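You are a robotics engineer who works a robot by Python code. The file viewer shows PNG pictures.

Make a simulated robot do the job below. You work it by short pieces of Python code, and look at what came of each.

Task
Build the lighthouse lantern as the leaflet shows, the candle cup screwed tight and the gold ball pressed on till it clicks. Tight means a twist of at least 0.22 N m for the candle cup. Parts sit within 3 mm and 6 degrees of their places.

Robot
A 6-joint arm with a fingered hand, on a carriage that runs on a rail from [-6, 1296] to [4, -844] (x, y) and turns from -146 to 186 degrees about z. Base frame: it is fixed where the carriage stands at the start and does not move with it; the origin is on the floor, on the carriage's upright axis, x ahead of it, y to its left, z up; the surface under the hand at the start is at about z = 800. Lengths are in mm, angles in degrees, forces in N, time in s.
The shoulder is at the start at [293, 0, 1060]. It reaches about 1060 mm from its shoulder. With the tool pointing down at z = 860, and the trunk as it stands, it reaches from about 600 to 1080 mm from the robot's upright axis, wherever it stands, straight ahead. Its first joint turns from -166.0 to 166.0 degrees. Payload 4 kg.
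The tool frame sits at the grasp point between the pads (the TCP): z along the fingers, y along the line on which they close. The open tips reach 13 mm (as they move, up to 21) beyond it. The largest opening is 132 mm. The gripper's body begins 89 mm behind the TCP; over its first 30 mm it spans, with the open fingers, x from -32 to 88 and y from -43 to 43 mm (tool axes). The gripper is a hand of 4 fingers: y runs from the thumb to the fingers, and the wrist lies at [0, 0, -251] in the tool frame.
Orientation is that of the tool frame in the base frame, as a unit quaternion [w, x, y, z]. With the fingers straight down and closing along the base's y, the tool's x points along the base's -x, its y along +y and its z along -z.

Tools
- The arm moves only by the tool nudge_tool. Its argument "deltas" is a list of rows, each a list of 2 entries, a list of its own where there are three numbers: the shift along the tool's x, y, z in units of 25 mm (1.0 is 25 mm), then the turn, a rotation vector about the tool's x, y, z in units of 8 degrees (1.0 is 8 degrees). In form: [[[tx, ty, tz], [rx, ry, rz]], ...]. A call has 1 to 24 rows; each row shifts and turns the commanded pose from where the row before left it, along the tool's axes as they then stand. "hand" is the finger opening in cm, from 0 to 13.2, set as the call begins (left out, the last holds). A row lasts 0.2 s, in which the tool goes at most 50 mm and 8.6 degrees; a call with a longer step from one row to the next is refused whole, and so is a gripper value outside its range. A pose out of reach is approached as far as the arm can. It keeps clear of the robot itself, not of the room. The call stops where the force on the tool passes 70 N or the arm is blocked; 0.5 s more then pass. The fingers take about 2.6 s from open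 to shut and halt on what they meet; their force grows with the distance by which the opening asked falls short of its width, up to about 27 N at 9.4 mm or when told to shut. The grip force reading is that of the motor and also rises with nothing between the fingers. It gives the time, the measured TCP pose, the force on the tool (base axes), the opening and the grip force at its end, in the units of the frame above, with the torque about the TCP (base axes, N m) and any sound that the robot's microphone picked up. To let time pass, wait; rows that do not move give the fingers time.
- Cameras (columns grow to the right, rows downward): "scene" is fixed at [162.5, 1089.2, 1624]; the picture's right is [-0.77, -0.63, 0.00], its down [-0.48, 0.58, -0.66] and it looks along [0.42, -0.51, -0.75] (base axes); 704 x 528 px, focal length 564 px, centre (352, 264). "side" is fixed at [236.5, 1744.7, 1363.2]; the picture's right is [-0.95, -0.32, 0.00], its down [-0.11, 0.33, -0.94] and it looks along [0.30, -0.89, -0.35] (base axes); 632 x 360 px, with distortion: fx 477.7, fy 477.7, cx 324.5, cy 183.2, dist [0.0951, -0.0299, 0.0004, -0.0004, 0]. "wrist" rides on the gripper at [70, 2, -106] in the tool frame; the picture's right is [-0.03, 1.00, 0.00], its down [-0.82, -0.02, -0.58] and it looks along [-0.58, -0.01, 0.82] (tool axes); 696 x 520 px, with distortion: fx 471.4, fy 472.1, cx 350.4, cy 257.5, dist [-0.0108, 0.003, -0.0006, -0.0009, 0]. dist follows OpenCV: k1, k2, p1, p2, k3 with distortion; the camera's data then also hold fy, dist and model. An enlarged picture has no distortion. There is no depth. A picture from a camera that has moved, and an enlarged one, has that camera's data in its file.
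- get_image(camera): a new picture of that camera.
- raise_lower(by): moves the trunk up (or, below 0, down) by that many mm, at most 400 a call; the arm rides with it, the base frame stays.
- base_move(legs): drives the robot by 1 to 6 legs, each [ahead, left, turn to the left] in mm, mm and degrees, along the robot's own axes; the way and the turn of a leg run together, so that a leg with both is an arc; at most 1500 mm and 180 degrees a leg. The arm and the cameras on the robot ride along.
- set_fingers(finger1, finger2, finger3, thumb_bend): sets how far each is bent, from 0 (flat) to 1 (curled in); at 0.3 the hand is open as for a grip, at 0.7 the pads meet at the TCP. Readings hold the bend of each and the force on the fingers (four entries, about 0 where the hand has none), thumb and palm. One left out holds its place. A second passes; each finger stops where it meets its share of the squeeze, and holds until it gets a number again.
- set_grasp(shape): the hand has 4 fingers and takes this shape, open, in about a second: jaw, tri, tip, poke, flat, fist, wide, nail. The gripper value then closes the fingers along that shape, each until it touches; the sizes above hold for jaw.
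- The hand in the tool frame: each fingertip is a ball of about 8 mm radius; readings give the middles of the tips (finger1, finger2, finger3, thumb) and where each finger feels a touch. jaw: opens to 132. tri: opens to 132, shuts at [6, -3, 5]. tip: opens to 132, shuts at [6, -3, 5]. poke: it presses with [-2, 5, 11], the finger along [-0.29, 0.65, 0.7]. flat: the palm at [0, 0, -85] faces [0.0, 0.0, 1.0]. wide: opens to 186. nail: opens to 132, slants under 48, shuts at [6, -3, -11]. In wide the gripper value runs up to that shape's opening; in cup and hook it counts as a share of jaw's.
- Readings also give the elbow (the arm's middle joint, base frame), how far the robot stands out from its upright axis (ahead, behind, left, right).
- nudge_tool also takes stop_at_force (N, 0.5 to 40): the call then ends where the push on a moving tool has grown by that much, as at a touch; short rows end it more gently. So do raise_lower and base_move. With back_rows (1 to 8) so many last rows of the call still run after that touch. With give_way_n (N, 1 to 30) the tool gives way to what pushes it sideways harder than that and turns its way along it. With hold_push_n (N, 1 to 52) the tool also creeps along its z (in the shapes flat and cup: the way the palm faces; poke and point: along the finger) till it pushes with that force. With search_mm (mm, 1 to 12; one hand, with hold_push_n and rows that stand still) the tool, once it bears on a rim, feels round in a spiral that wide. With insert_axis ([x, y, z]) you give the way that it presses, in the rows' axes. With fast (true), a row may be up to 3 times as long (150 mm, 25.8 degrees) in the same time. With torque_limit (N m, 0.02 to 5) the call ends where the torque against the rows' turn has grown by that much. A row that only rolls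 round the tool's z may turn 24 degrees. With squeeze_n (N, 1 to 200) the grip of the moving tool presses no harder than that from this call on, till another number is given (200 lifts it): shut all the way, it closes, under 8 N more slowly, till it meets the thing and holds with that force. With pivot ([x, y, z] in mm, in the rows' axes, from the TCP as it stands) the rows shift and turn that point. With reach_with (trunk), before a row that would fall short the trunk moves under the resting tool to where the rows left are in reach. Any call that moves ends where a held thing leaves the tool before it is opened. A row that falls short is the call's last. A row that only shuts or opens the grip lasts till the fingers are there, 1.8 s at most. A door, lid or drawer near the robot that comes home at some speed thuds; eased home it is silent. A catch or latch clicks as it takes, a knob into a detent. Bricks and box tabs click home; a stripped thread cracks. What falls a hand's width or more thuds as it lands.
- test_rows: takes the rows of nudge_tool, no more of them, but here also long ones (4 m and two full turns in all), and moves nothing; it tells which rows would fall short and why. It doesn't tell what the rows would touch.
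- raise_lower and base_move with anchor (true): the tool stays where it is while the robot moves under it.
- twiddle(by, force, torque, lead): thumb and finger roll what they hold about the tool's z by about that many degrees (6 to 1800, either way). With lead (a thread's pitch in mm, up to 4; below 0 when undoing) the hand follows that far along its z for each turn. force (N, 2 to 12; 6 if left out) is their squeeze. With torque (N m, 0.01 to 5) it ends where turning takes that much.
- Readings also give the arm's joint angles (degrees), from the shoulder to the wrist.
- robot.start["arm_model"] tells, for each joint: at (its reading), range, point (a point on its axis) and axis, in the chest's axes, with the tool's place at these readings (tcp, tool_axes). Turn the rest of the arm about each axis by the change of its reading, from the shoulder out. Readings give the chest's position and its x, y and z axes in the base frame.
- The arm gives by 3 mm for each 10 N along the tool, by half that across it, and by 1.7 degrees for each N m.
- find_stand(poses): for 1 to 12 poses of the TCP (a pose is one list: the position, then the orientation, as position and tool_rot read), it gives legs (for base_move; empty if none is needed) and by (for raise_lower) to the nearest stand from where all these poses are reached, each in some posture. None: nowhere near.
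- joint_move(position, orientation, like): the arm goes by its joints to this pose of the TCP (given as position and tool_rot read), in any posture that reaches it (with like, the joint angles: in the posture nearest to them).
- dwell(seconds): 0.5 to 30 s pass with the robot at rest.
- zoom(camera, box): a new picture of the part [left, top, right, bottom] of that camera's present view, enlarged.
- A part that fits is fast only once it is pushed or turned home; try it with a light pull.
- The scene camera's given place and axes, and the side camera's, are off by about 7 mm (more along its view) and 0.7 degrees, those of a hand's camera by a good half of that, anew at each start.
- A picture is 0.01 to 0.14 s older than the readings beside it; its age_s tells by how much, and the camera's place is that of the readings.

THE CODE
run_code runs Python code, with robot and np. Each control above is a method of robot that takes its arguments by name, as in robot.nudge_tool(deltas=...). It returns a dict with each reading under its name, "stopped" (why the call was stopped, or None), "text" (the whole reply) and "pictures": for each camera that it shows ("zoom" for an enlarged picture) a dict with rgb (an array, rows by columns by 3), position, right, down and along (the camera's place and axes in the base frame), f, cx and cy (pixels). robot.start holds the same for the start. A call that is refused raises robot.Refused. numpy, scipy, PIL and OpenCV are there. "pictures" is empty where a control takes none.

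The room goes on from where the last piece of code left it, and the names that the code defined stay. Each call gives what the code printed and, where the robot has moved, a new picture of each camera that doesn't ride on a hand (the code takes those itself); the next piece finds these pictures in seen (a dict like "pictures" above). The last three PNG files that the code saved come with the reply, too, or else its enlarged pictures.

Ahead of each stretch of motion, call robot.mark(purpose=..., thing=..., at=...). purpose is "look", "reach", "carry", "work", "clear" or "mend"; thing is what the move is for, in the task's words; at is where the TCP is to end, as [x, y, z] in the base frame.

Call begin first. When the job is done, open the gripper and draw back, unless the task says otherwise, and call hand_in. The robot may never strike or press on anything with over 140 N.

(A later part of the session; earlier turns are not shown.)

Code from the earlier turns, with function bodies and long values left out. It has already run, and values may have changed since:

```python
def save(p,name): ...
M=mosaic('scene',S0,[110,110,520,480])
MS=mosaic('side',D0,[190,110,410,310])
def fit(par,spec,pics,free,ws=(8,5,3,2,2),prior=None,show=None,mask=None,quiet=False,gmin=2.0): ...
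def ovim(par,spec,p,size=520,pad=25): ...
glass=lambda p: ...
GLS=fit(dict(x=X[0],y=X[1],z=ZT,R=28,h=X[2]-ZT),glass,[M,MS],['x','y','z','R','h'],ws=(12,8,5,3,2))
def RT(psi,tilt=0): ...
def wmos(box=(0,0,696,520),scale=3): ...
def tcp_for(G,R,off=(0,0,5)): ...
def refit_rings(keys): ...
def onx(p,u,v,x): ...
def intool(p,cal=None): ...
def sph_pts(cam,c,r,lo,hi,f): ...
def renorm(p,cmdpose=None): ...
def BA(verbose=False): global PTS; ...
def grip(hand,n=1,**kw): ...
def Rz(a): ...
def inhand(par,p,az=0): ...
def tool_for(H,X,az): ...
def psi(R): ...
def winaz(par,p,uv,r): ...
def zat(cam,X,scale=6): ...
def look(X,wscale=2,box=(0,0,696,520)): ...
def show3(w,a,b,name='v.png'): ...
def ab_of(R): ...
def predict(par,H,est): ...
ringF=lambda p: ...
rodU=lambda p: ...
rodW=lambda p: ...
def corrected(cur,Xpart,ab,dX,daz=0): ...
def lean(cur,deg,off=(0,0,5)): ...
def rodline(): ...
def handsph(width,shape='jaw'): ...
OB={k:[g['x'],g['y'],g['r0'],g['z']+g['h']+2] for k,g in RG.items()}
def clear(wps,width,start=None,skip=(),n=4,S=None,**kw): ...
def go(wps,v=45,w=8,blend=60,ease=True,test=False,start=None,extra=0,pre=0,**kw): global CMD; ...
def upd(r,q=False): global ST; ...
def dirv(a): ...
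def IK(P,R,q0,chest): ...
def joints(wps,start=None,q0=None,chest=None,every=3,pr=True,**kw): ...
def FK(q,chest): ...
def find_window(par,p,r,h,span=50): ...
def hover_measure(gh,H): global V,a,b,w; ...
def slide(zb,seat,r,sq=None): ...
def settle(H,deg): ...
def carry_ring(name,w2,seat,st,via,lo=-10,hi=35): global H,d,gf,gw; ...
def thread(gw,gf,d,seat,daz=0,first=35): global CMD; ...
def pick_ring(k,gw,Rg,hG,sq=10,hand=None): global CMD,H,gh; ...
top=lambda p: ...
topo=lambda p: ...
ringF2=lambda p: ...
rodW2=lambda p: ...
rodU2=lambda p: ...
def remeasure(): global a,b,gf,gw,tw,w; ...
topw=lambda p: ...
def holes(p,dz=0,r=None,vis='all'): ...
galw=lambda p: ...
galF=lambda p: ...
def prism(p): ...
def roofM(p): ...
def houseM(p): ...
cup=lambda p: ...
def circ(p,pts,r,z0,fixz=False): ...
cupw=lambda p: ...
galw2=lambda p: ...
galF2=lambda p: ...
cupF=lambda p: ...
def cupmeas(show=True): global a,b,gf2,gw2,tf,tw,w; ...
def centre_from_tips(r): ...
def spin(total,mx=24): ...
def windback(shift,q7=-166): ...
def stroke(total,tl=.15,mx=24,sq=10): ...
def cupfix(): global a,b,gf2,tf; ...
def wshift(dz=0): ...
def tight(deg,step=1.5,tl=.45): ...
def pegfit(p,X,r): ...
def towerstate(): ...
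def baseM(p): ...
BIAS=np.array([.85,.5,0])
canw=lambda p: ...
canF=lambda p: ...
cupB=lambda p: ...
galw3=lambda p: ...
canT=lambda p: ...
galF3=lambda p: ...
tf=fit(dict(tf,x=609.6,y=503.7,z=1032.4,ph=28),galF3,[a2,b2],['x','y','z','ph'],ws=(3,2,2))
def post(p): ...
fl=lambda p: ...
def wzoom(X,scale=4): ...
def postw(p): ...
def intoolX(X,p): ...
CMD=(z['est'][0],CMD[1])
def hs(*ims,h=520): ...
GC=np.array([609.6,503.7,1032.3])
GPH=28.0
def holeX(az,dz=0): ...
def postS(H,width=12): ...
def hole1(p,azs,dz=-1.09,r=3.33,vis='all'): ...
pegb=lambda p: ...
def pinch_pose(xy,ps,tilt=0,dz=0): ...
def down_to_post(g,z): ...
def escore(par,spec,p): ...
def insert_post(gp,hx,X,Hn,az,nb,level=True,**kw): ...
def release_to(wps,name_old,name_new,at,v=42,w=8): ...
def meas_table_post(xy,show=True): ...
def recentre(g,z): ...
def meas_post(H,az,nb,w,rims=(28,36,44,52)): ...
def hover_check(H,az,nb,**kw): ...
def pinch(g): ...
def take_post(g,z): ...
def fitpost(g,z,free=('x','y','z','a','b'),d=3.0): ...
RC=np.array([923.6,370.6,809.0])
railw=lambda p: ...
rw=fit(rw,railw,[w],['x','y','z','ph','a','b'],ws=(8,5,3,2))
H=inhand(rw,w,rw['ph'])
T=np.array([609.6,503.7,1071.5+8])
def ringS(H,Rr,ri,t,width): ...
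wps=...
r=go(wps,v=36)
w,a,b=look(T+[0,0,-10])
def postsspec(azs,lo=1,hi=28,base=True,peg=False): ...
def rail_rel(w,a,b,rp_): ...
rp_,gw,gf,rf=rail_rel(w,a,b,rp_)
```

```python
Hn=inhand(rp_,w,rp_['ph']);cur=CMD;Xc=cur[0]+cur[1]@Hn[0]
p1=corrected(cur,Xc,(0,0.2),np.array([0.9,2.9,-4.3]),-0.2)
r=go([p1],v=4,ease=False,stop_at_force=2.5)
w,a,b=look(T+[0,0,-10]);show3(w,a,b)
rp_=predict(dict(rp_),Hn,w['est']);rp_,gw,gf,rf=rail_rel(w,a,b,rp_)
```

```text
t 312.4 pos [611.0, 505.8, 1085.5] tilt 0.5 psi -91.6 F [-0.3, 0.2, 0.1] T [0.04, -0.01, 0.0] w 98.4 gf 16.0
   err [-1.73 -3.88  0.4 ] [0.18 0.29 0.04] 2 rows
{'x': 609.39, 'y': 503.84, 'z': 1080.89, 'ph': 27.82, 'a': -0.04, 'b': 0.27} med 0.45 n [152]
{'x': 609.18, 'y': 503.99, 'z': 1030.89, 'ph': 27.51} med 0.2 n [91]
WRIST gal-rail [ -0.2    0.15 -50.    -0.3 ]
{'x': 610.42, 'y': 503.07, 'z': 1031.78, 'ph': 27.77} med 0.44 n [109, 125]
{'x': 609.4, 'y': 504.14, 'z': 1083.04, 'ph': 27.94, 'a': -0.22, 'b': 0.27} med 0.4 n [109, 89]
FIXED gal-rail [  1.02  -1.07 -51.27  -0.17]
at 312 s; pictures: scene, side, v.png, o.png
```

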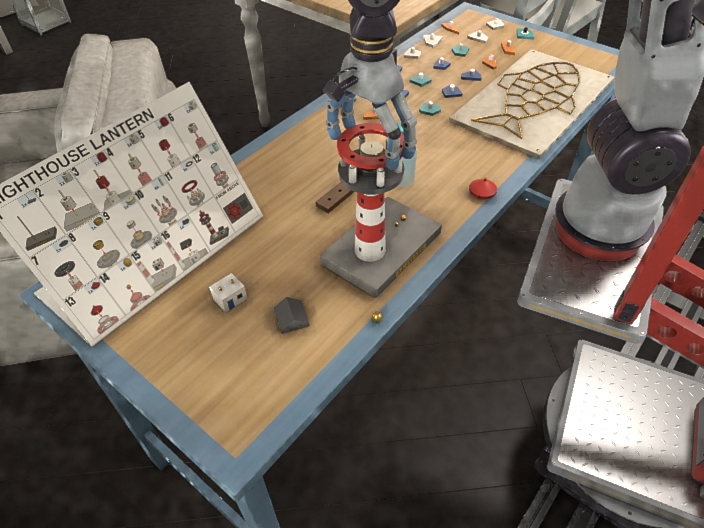

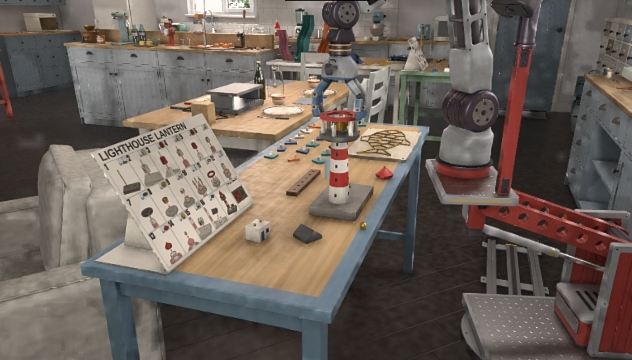

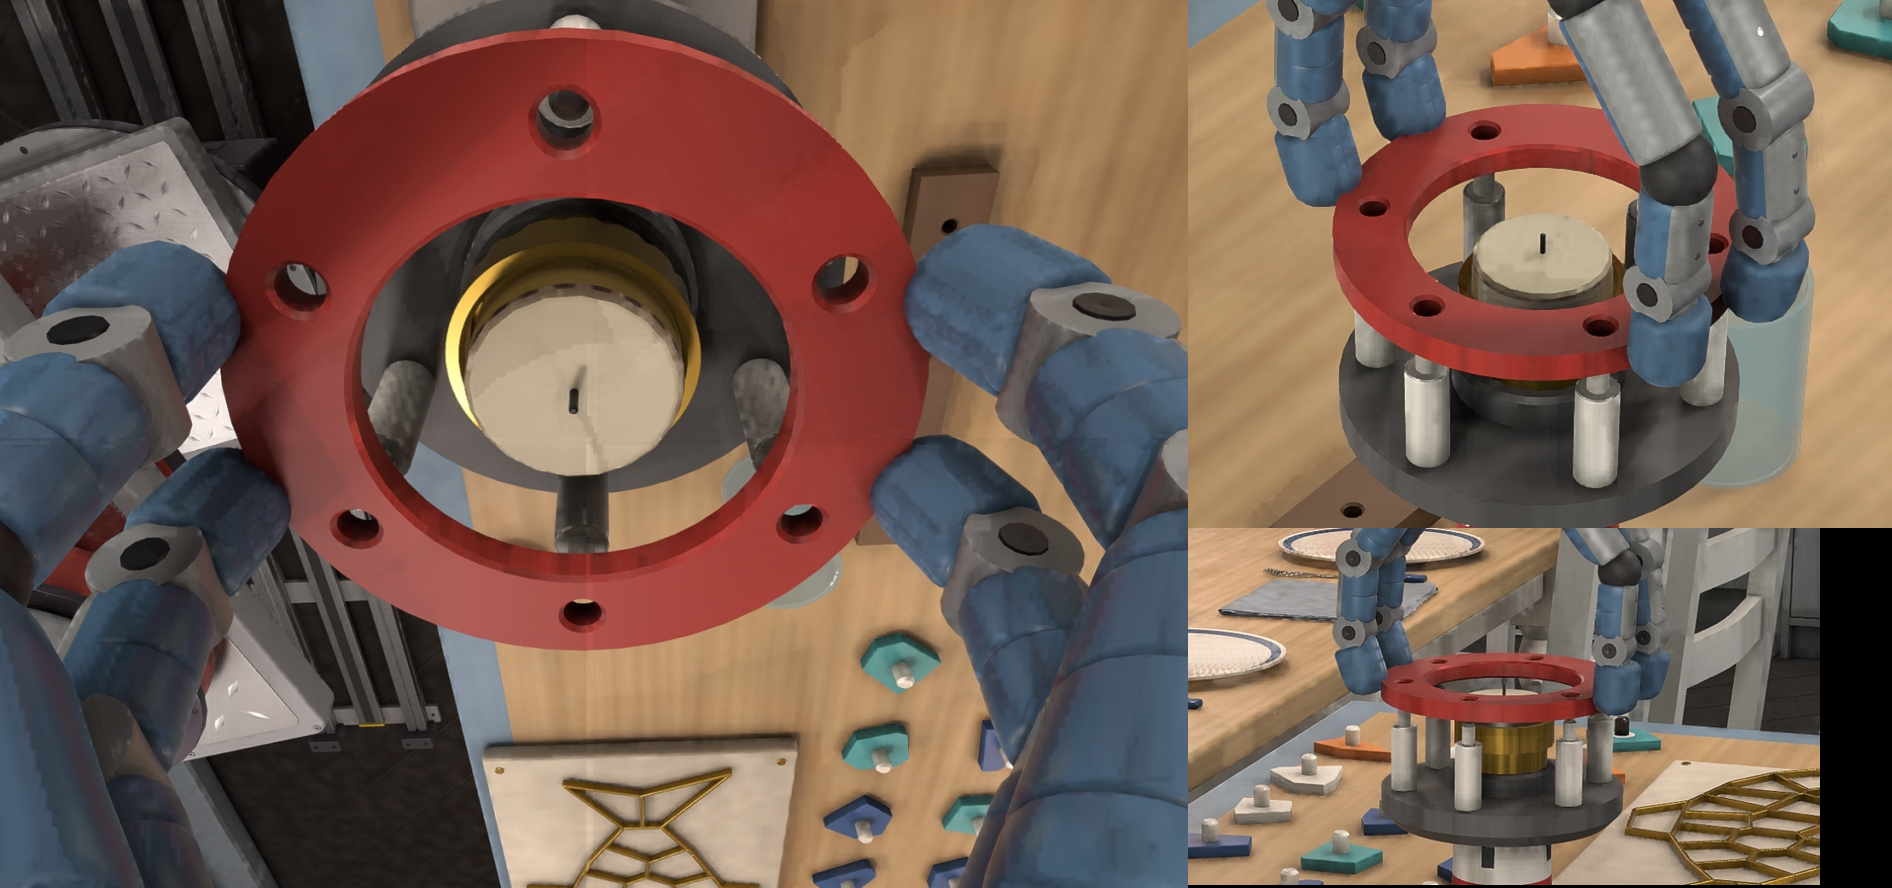

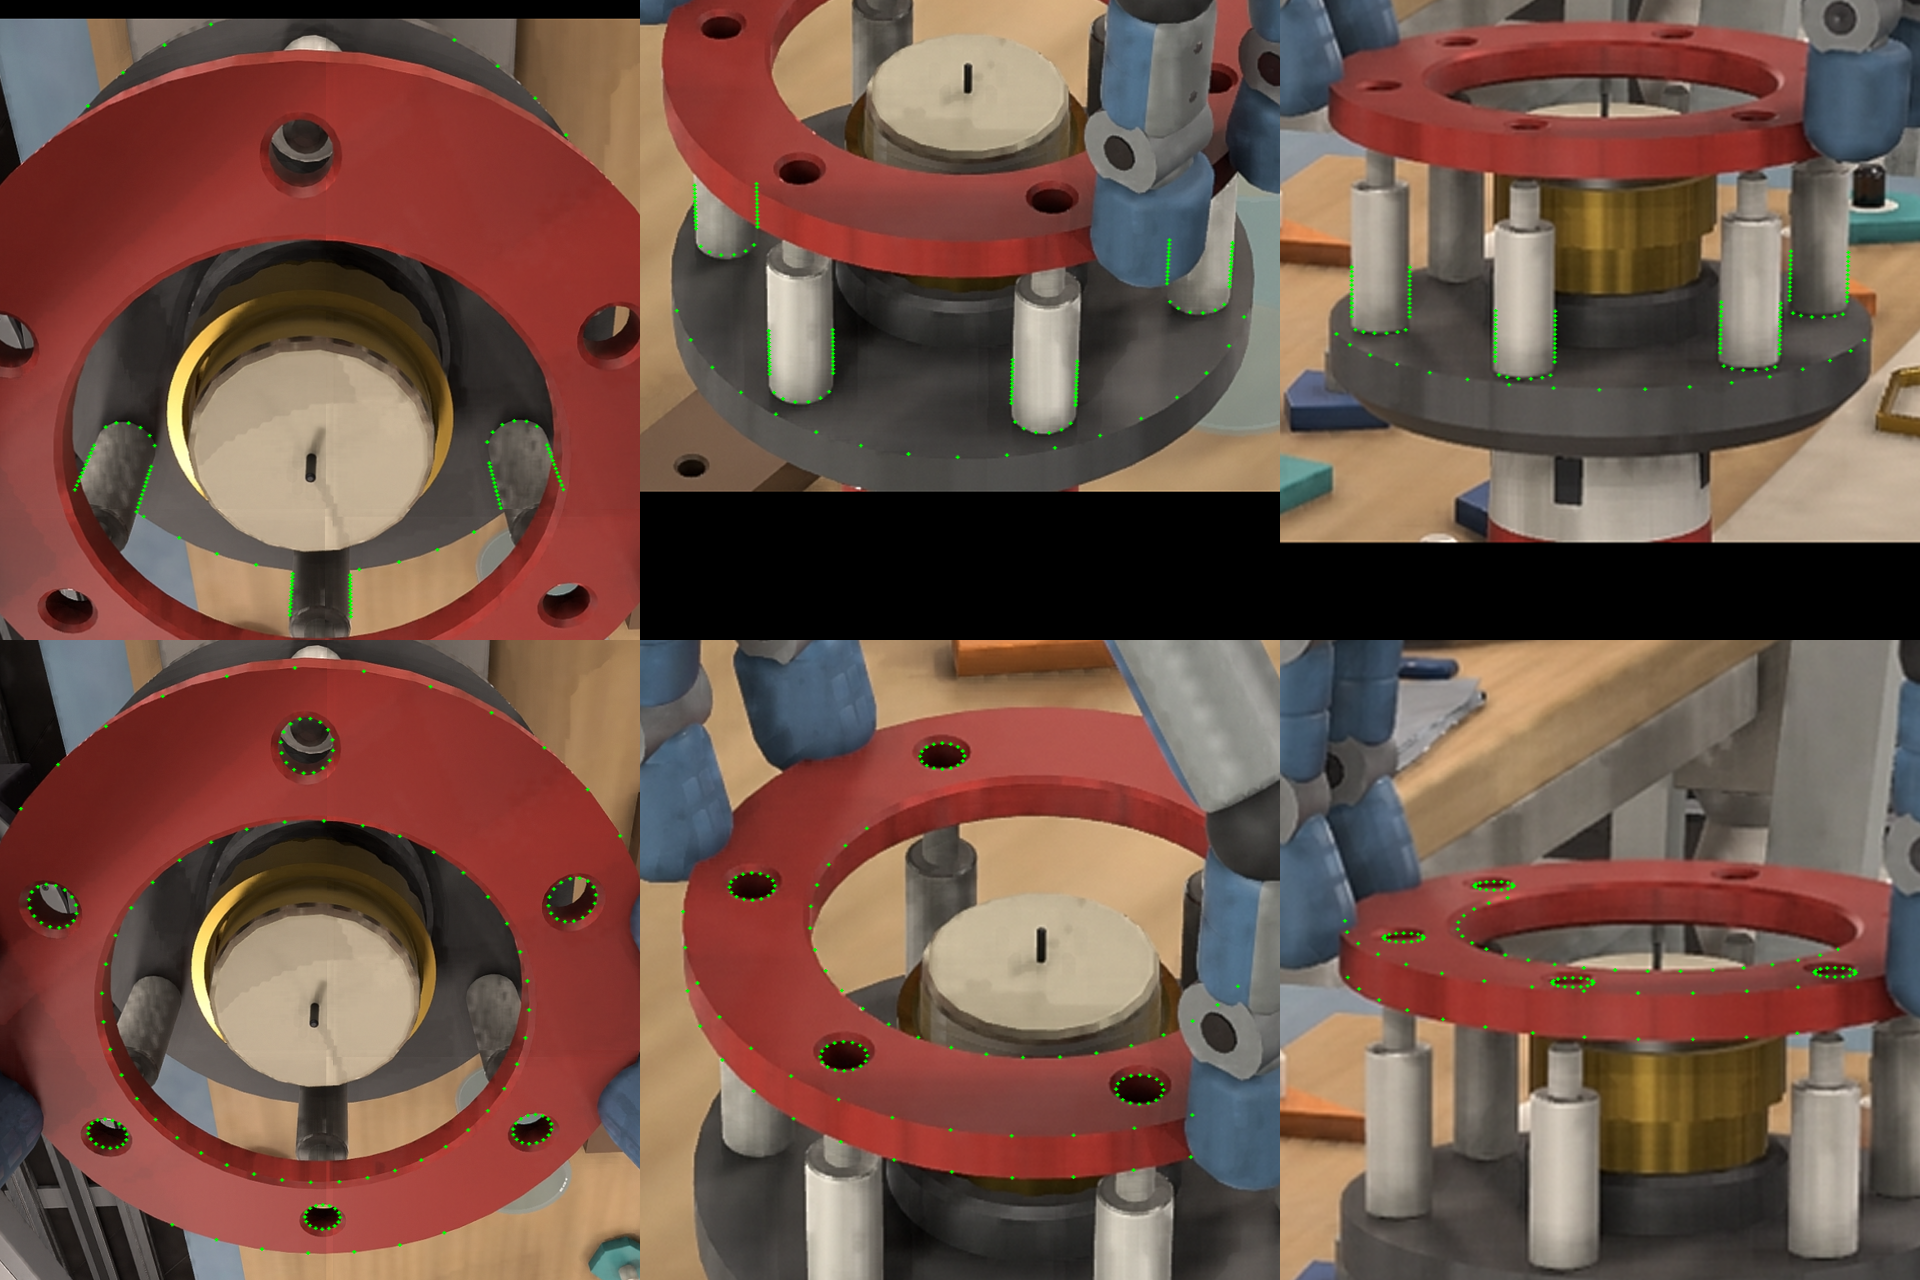

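```python
P,R=CMD
r=go([(P+[0.3,-0.3,-15],R)],v=3,ease=False,stop_at_force=3.5);print(r['finger forces'])
w,a,b=look(T+[0,0,-20]);show3(w,a,b)
rp_=predict(dict(rp_),Hn,w['est']);rp_,gw,gf,rf=rail_rel(w,a,b,rp_)
```

```text
t 314.4 pos [612.2, 505.1, 1074.4] tilt 0.5 psi -91.6 F [-1.0, 0.4, 0.8] T [0.0, -0.03, 0.01] w 98.8 gf 15.6
    ["stopped in row 6: the force on the tool changed by as much as was asked; the commanded pose now lies on the row's line, as far along as the tool got"]
[14.1, 14.8, 14.8, 0.0, 14.7, 0.0]
{'x': 610.22, 'y': 502.63, 'z': 1069.47, 'ph': 27.86, 'a': -0.07, 'b': 0.13} med 0.35 n [141]
{'x': 608.87, 'y': 503.08, 'z': 1031.96, 'ph': 27.98} med 0.55 n [74]
WRIST gal-rail [ -1.35   0.46 -37.51   0.11]
{'x': 610.99, 'y': 503.04, 'z': 1032.12, 'ph': 28.25} med 0.43 n [95, 130]
{'x': 611.09, 'y': 504.21, 'z': 1071.25, 'ph': 27.9, 'a': -0.4, 'b': 0.24} med 0.51 n [94, 84]
FIXED gal-rail [ -0.1   -1.17 -39.14   0.35]
at 314 s; pictures: scene, side, v.png, o.png
```

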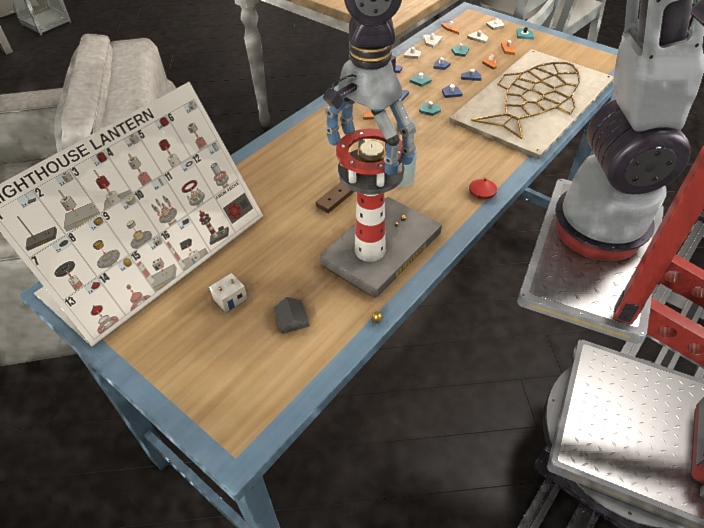

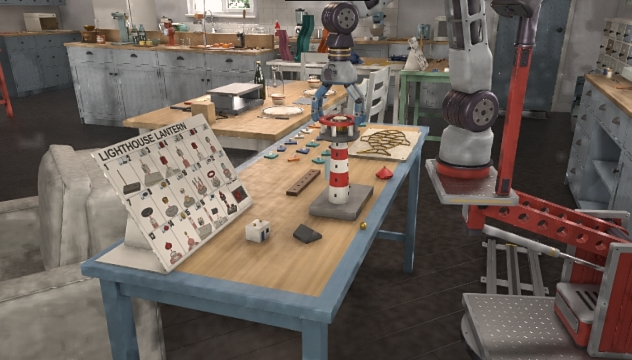

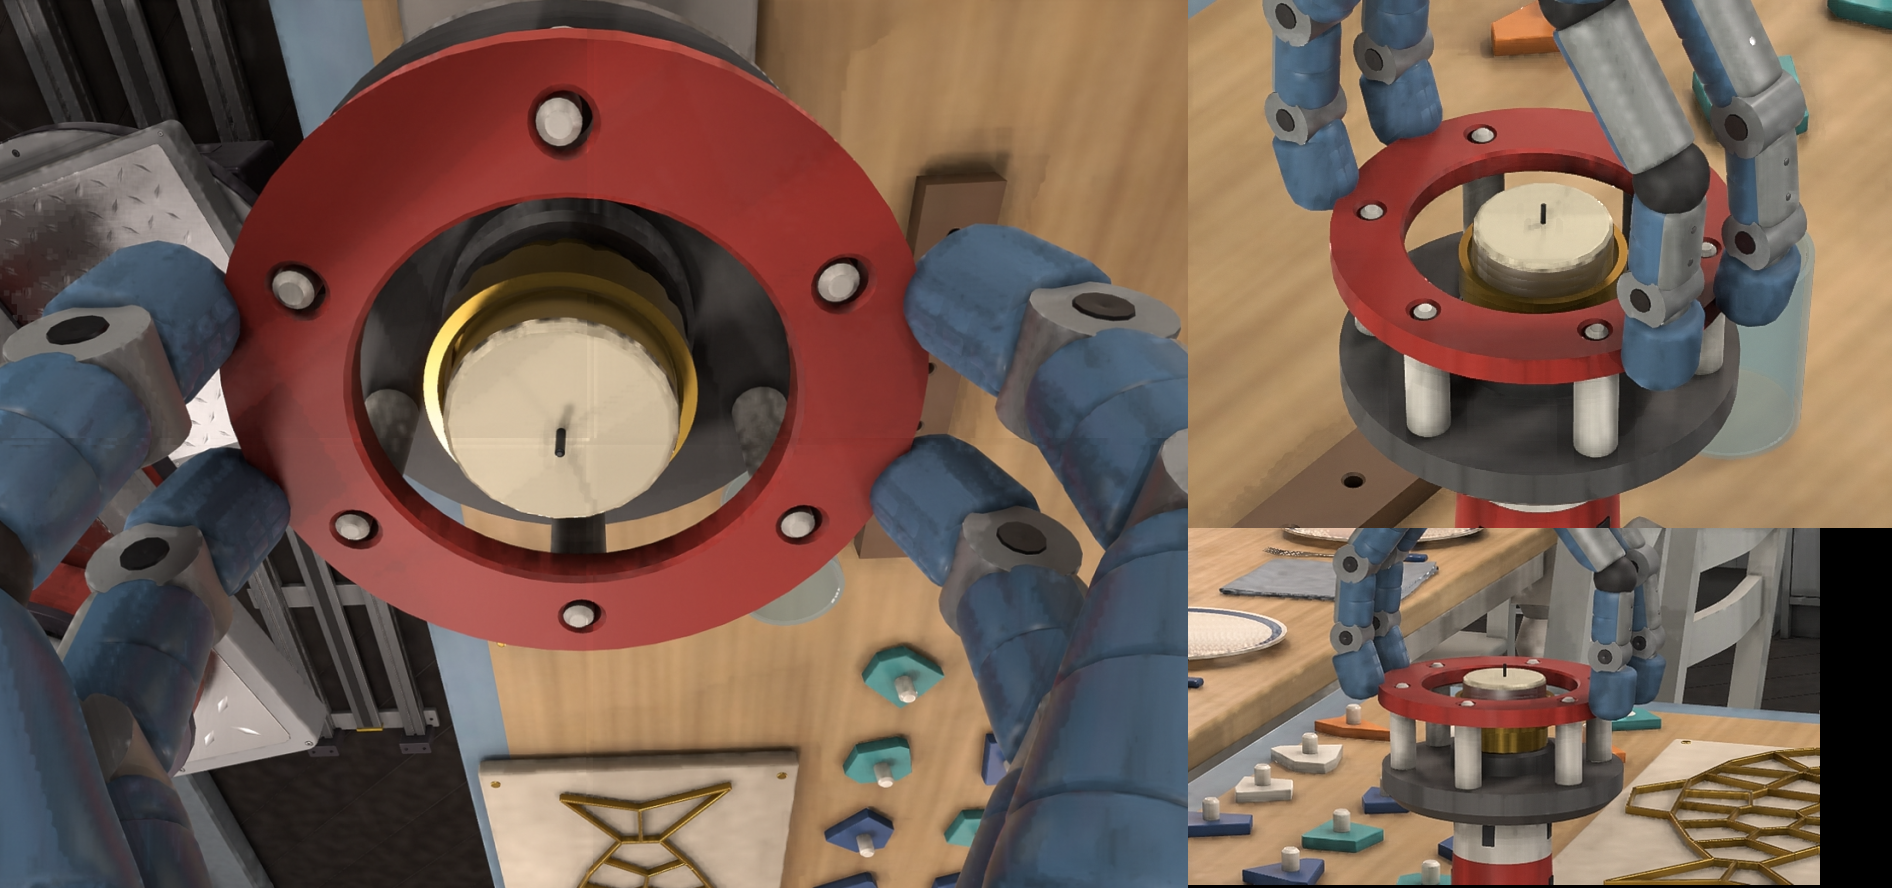

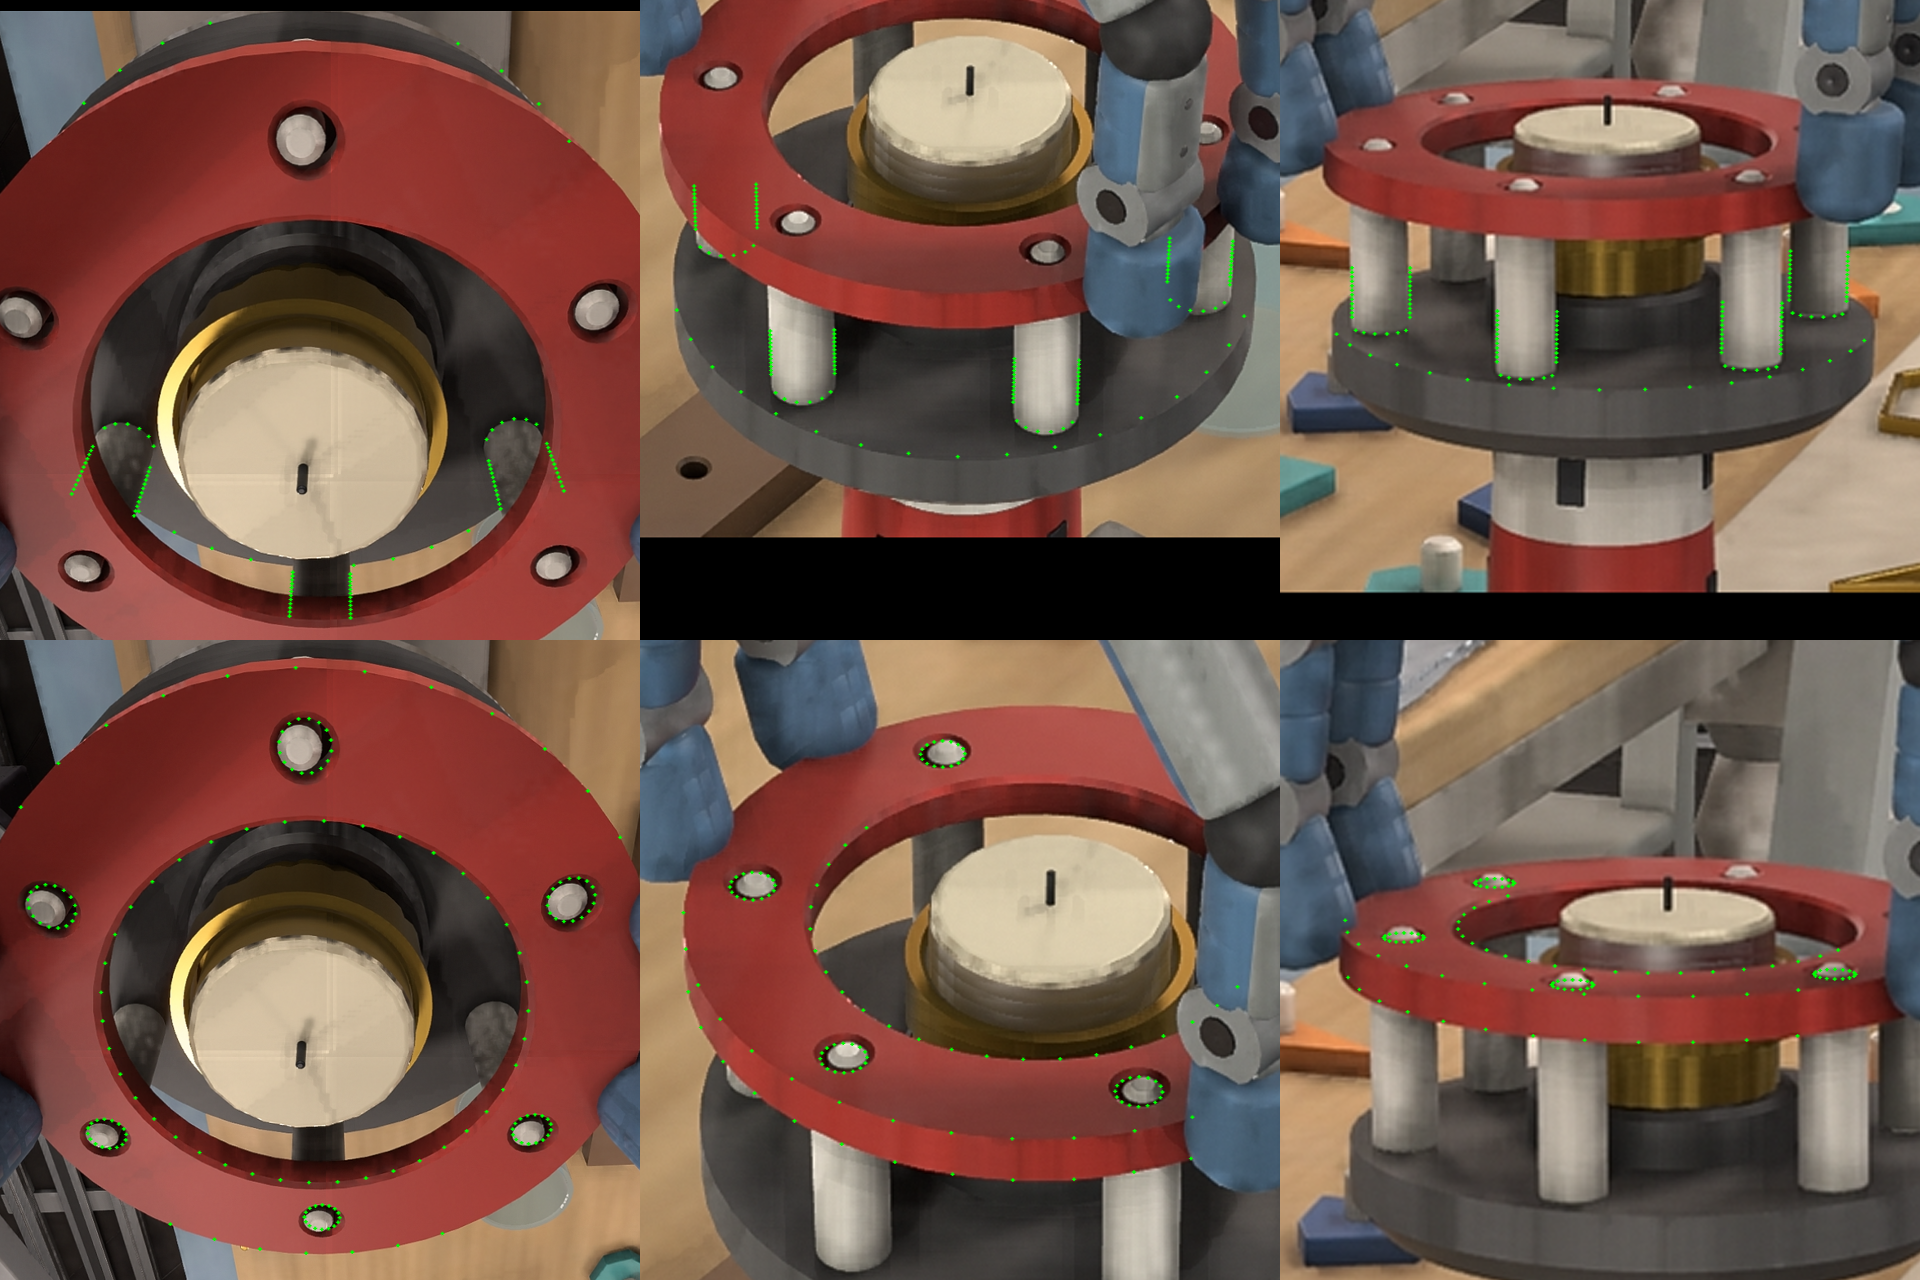

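```python
print(GLS)
a=zat('scene',[705,263,840]);b=zat('side',[705,263,840])
wq=wzoom([705,263,860],6)
save(hs(a['rgb'],b['rgb'],wq['rgb'],h=440),'v.png')
a0,b0=M,MS
print(a0.keys())
def glass_ov(G,ps):return hs(*[ovim(G,glass,p,size=500) for p in ps],h=500)
G1=fit(dict(GLS,z=801),glass,[a0,b0],['x','y','R','h'],ws=(6,4,3,2))
save(glass_ov(G1,[a0,b0,wq]),'o.png')
```

```text
{'a': 0, 'b': 0, 'x': np.float64(707.1710820794783), 'y': np.float64(262.35888687998295), 'z': np.float64(802.8424052724167), 'R': np.float64(27.928192681825085), 'h': np.float64(74.74650475953851)}
dict_keys(['position', 'right', 'down', 'along', 'f', 'cx', 'cy', 'age_s', 'rgb', 'cam', '_s'])
{'x': 705.74, 'y': 262.61, 'R': 27.96, 'h': 75.03} med 0.25 n [79, 63]
at 314 s; pictures: v.png, o.png
```

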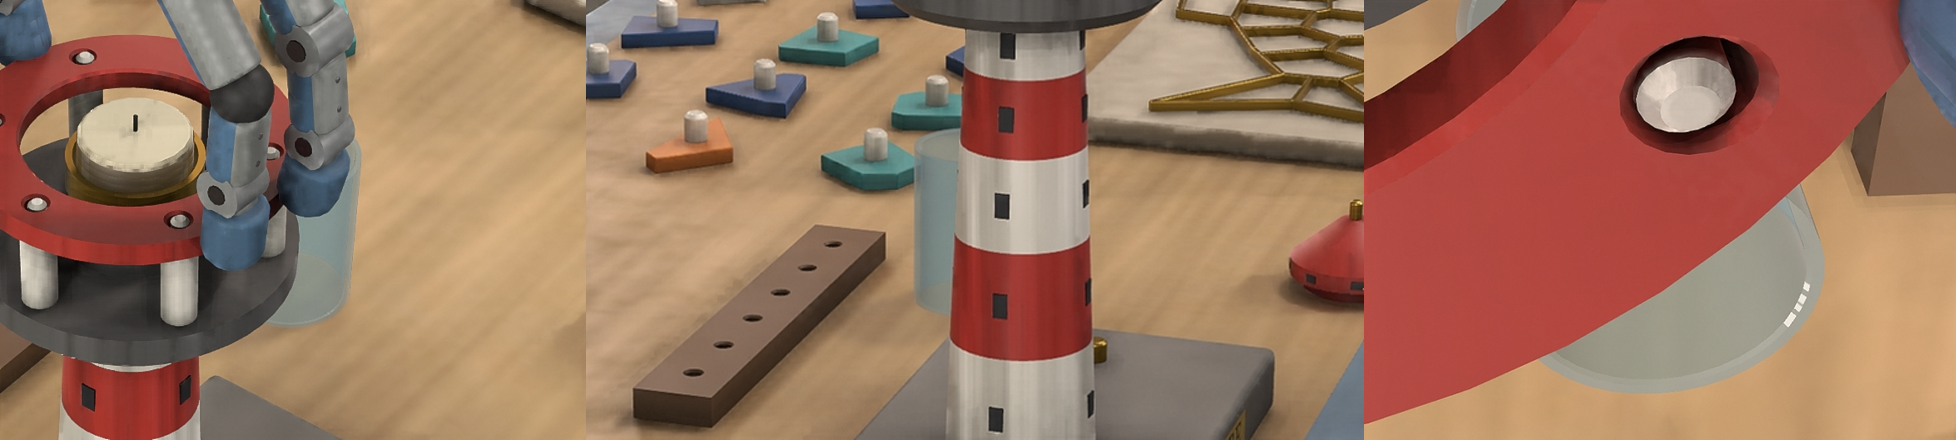

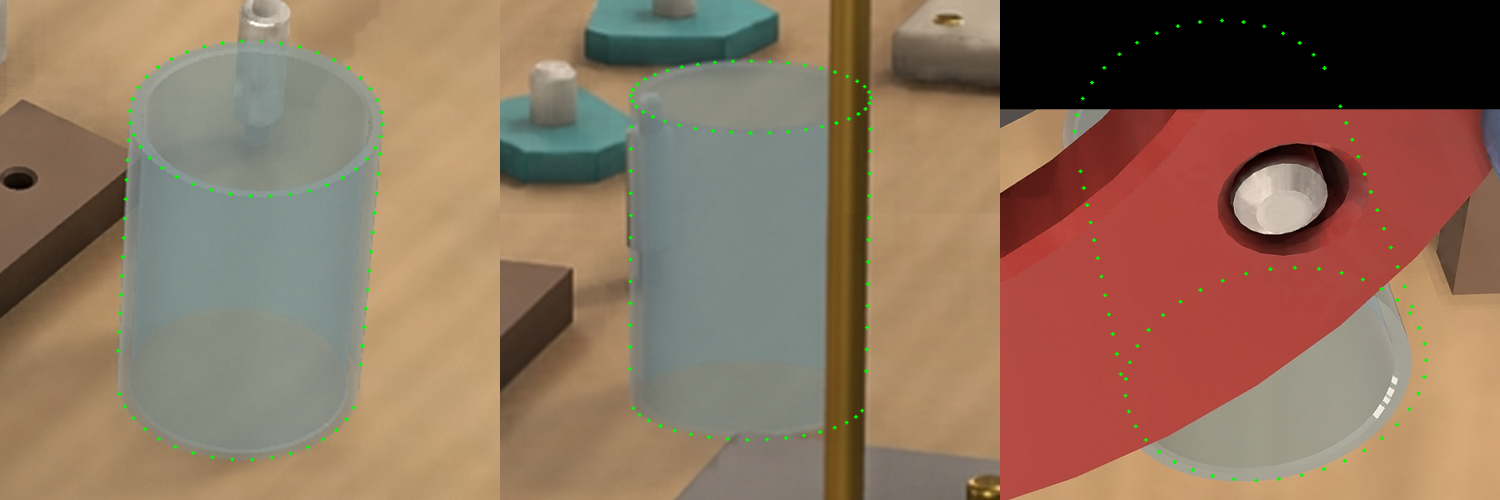

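```python
OB['rail']=[609.6,503.7,56,1072,1062];GX=np.array([704.8,262.8,876.0]);Rg=RT(-92);P,R=CMD
wps=[(P+[0,0,45],R,20),(np.array([680,340,1110]),Rg),(GX+[0,0,120],Rg),(GX+[0,0,29],Rg)]
clear(wps,118,n=5);joints(wps)
robot.mark(purpose='clear',thing='red rail ring',at=np.round(wps[0][0]).tolist());grip(11.8)
robot.mark(purpose='reach',thing='glass',at=(GX+[0,0,-9]).round().tolist())
r=go(wps,v=42)
w=renorm(wmos((0,0,696,520),scale=2),CMD);w['wk']=1.5;a=zat('scene',GC+[0,0,20]);b=zat('side',GC+[0,0,20]);show3(w,a,b)
glassw=lambda p:[('c',p['h'],p['R'],'all'),('c',0,p['R'],(-70,70)),('s',2,p['R'],p['h']-2,p['R'])]
Gw=fit(dict(G1,x=704.8,y=262.8),glassw,[w],['x','y'],ws=(20,12,8));Gw=fit(Gw,glassw,[w],['x','y','z','h'],ws=(6,4,3,2))
print(intoolX([Gw['x'],Gw['y'],Gw['z']+Gw['h']],w));save(ovim(Gw,glassw,w,size=900),'o.png')
```

```text
clear rail (1.4, [612.0, 505.0, 1080.0], [-18.0, -67.0, 5.0])
  clear q148 (9.9, [612.0, 505.0, 1080.0], [18.0, -67.0, 5.0])
  clear q-152 (10.1, [612.0, 505.0, 1080.0], [-18.0, -67.0, 5.0])
  clear q28 (14.8, [612.0, 505.0, 1080.0], [18.0, 67.0, 5.0])
  clear q-32 (15.6, [612.0, 505.0, 1080.0], [-18.0, 67.0, 5.0])
 min [-27.   2.   0. 109.  -0.  34.   9.   0.] max [  8.  20.   0. 126.   0.  66.  43.   0.] step [3. 2. 0. 2. 0. 3. 3.] end [  8.  20.   0. 126.  -0.  34.   9.]
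t 315.9 pos [612.3, 505.1, 1074.0] tilt 0.5 psi -91.6 F [0.5, 0.1, 0.7] T [0.01, 0.0, -0.05] w 118.4 gf 0.1
    ['mean force: [-0.28, -0.09, 0.48]']
    [0.1, 0.0, 0.0, 0.0, 0.0, 0.1] [[18.2, 67.5, 5.7], [-18.3, 67.0, 4.3], [-18.0, -66.7, 5.7], [18.5, -66.7, 5.2]]
t 318.8 pos [703.5, 263.2, 905.0] tilt 0.1 psi -91.9 F [0.0, 0.3, 0.9] T [-0.06, 0.02, 0.0] w 118.7 gf 0.0
   err [-1.3  0.4  0. ] [-0.08 -0.08  0.06] 13 rows
{'x': 703.7, 'y': 262.39} med 0.24 n [79]
{'x': 703.69, 'y': 262.52, 'z': 801.66, 'h': 74.6} med 0.15 n [79]
[-1.15 -0.53 28.56]
at 319 s; pictures: scene, side, v.png, o.png
```

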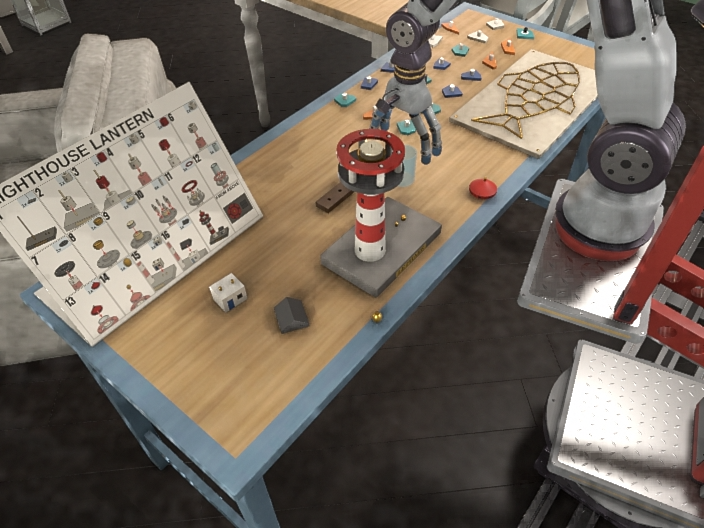

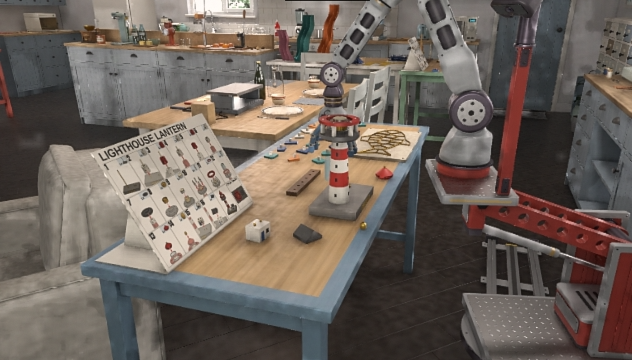

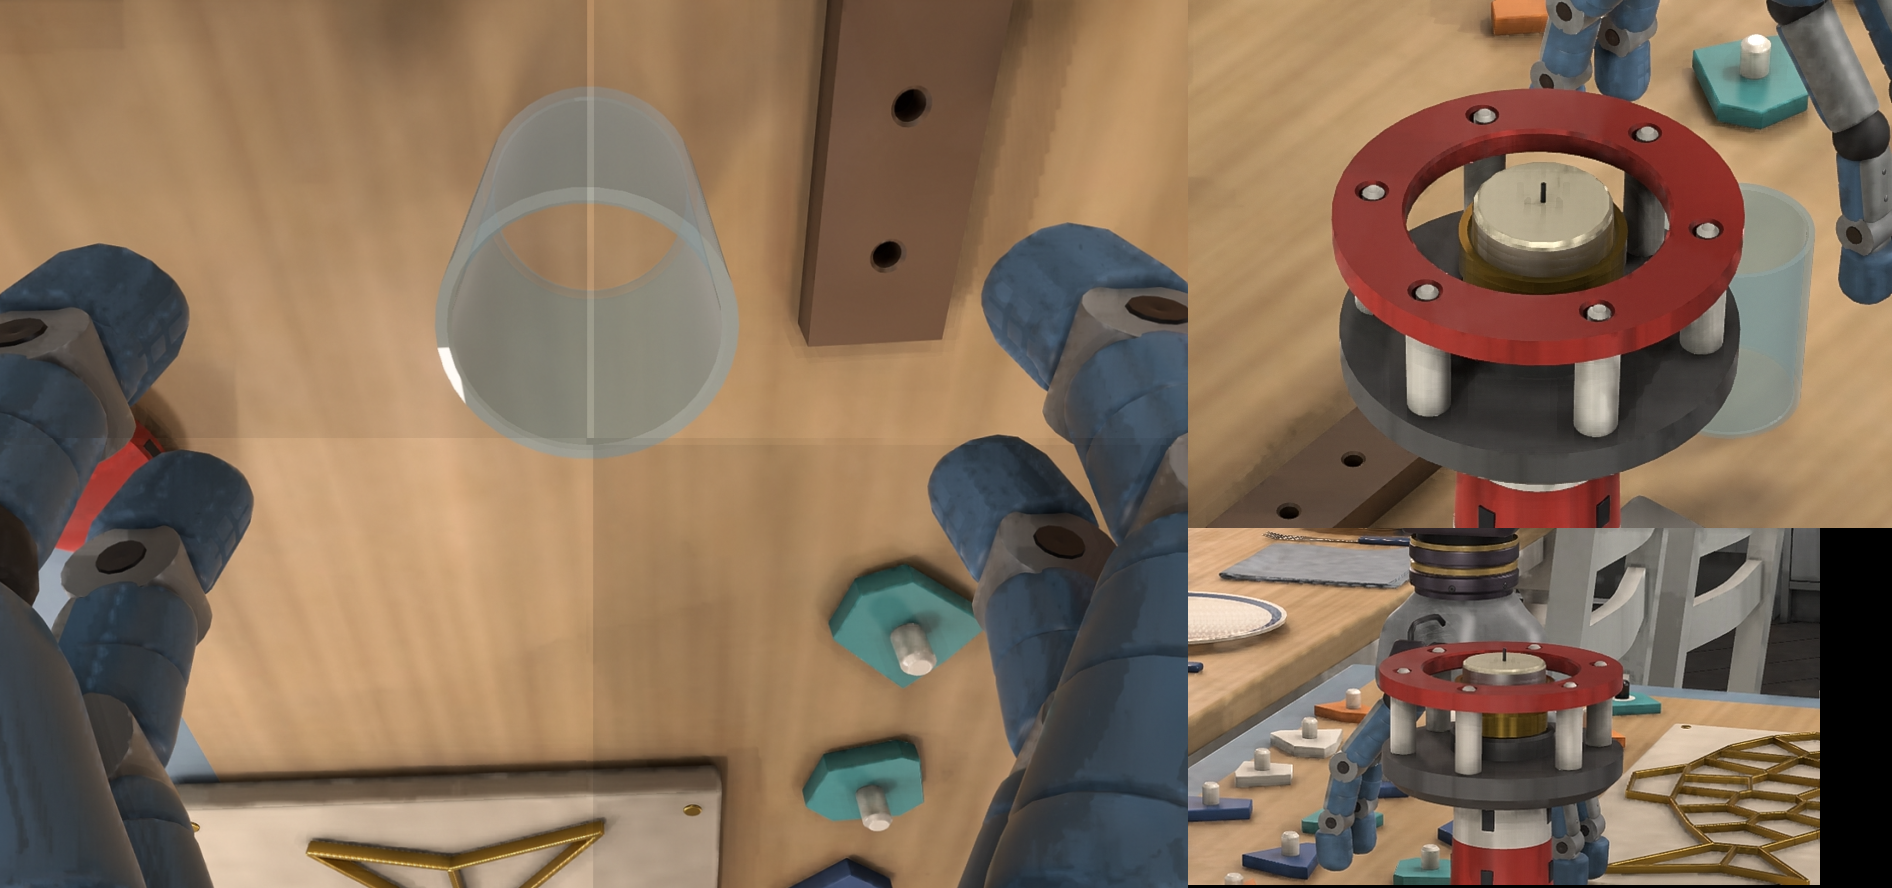

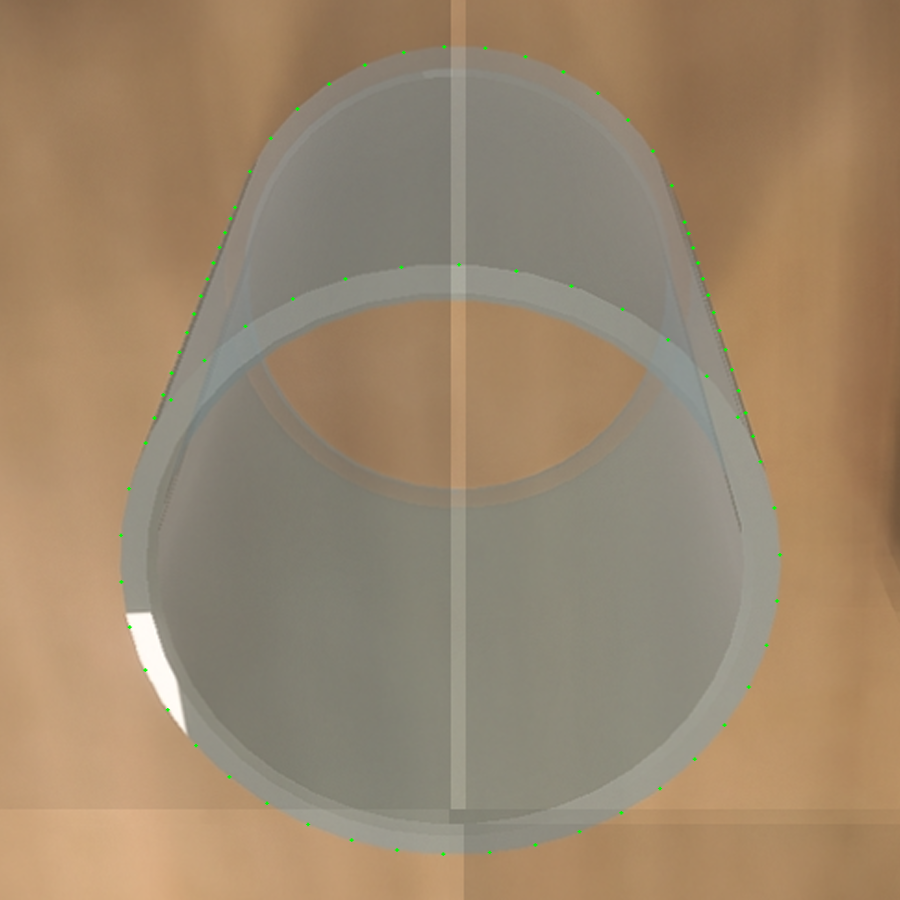

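```python
P,R=CMD;d=R@np.array([-0.3,0,0])
r=go([(P+d+[0,0,-37.5],R)],v=12,hand=6.2)
w=renorm(wmos((0,0,696,520),scale=2),CMD);w['wk']=1.5
Gw=fit(Gw,glassw,[w],['x','y','z'],ws=(16,10,6,4,3,2));c=intoolX([Gw['x'],Gw['y'],Gw['z']+Gw['h']],w)+BIAS;print(c)
if np.abs(c[:2]).max()<3.5:
    r=grip(0,squeeze_n=8)
    if sum(r['finger forces'])<20:r=grip(0,squeeze_n=8)
w,a,b=look(GX);show3(w,a,b)
glassw2=lambda p:[('c',p['h'],p['R'],(-40,40)),('c',p['h'],p['R'],(145,215)),('c',p['h'],25.8,'all'),('c',0,p['R'],(-70,70)),('s',2,p['R'],p['h']-30,p['R'])]
Gw=fit(Gw,glassw2,[w],['x','y'],ws=(16,10,6));Gw=fit(Gw,glassw2,[w],['x','y','z','a','b'],ws=(6,4,3,2));print(intoolX([Gw['x'],Gw['y'],Gw['z']+Gw['h']],w));save(ovim(Gw,glassw2,w,size=900),'o.png')
```

```text
t 320.3 pos [705.1, 263.8, 866.5] tilt 0.1 psi -91.9 F [-0.3, 0.3, 0.7] T [-0.02, -0.01, -0.01] w 64.7 gf 2.0
   err [ 0.31  1.3  -1.  ] [-0.08 -0.08  0.06] 5 rows
{'x': 703.59, 'y': 262.22, 'z': 801.47} med 0.14 n [77]
[-0.06 -0.74 -9.23]
t 321.7 pos [705.0, 263.8, 866.3] tilt 0.1 psi -91.9 F [-0.4, -0.6, 0.0] T [-0.02, -0.01, -0.01] w 41.6 gf 8.2
    ['mean force: [0.08, -0.12, 0.12]']
    [7.0, 7.2, 7.2, 0.0, 6.5, 0.1] [[17.9, 26.7, 4.8], [-18.7, 26.1, 4.6], [-18.1, -28.8, 4.8], [19.8, -28.6, 4.8]]
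{'x': 702.84, 'y': 262.18} med 0.42 n [86]
{'x': 703.13, 'y': 262.14, 'z': 799.05, 'a': 0.85, 'b': -0.63} med 0.31 n [76]
[-1.   -1.67 -6.97]
at 322 s; pictures: scene, side, v.png, o.png
```

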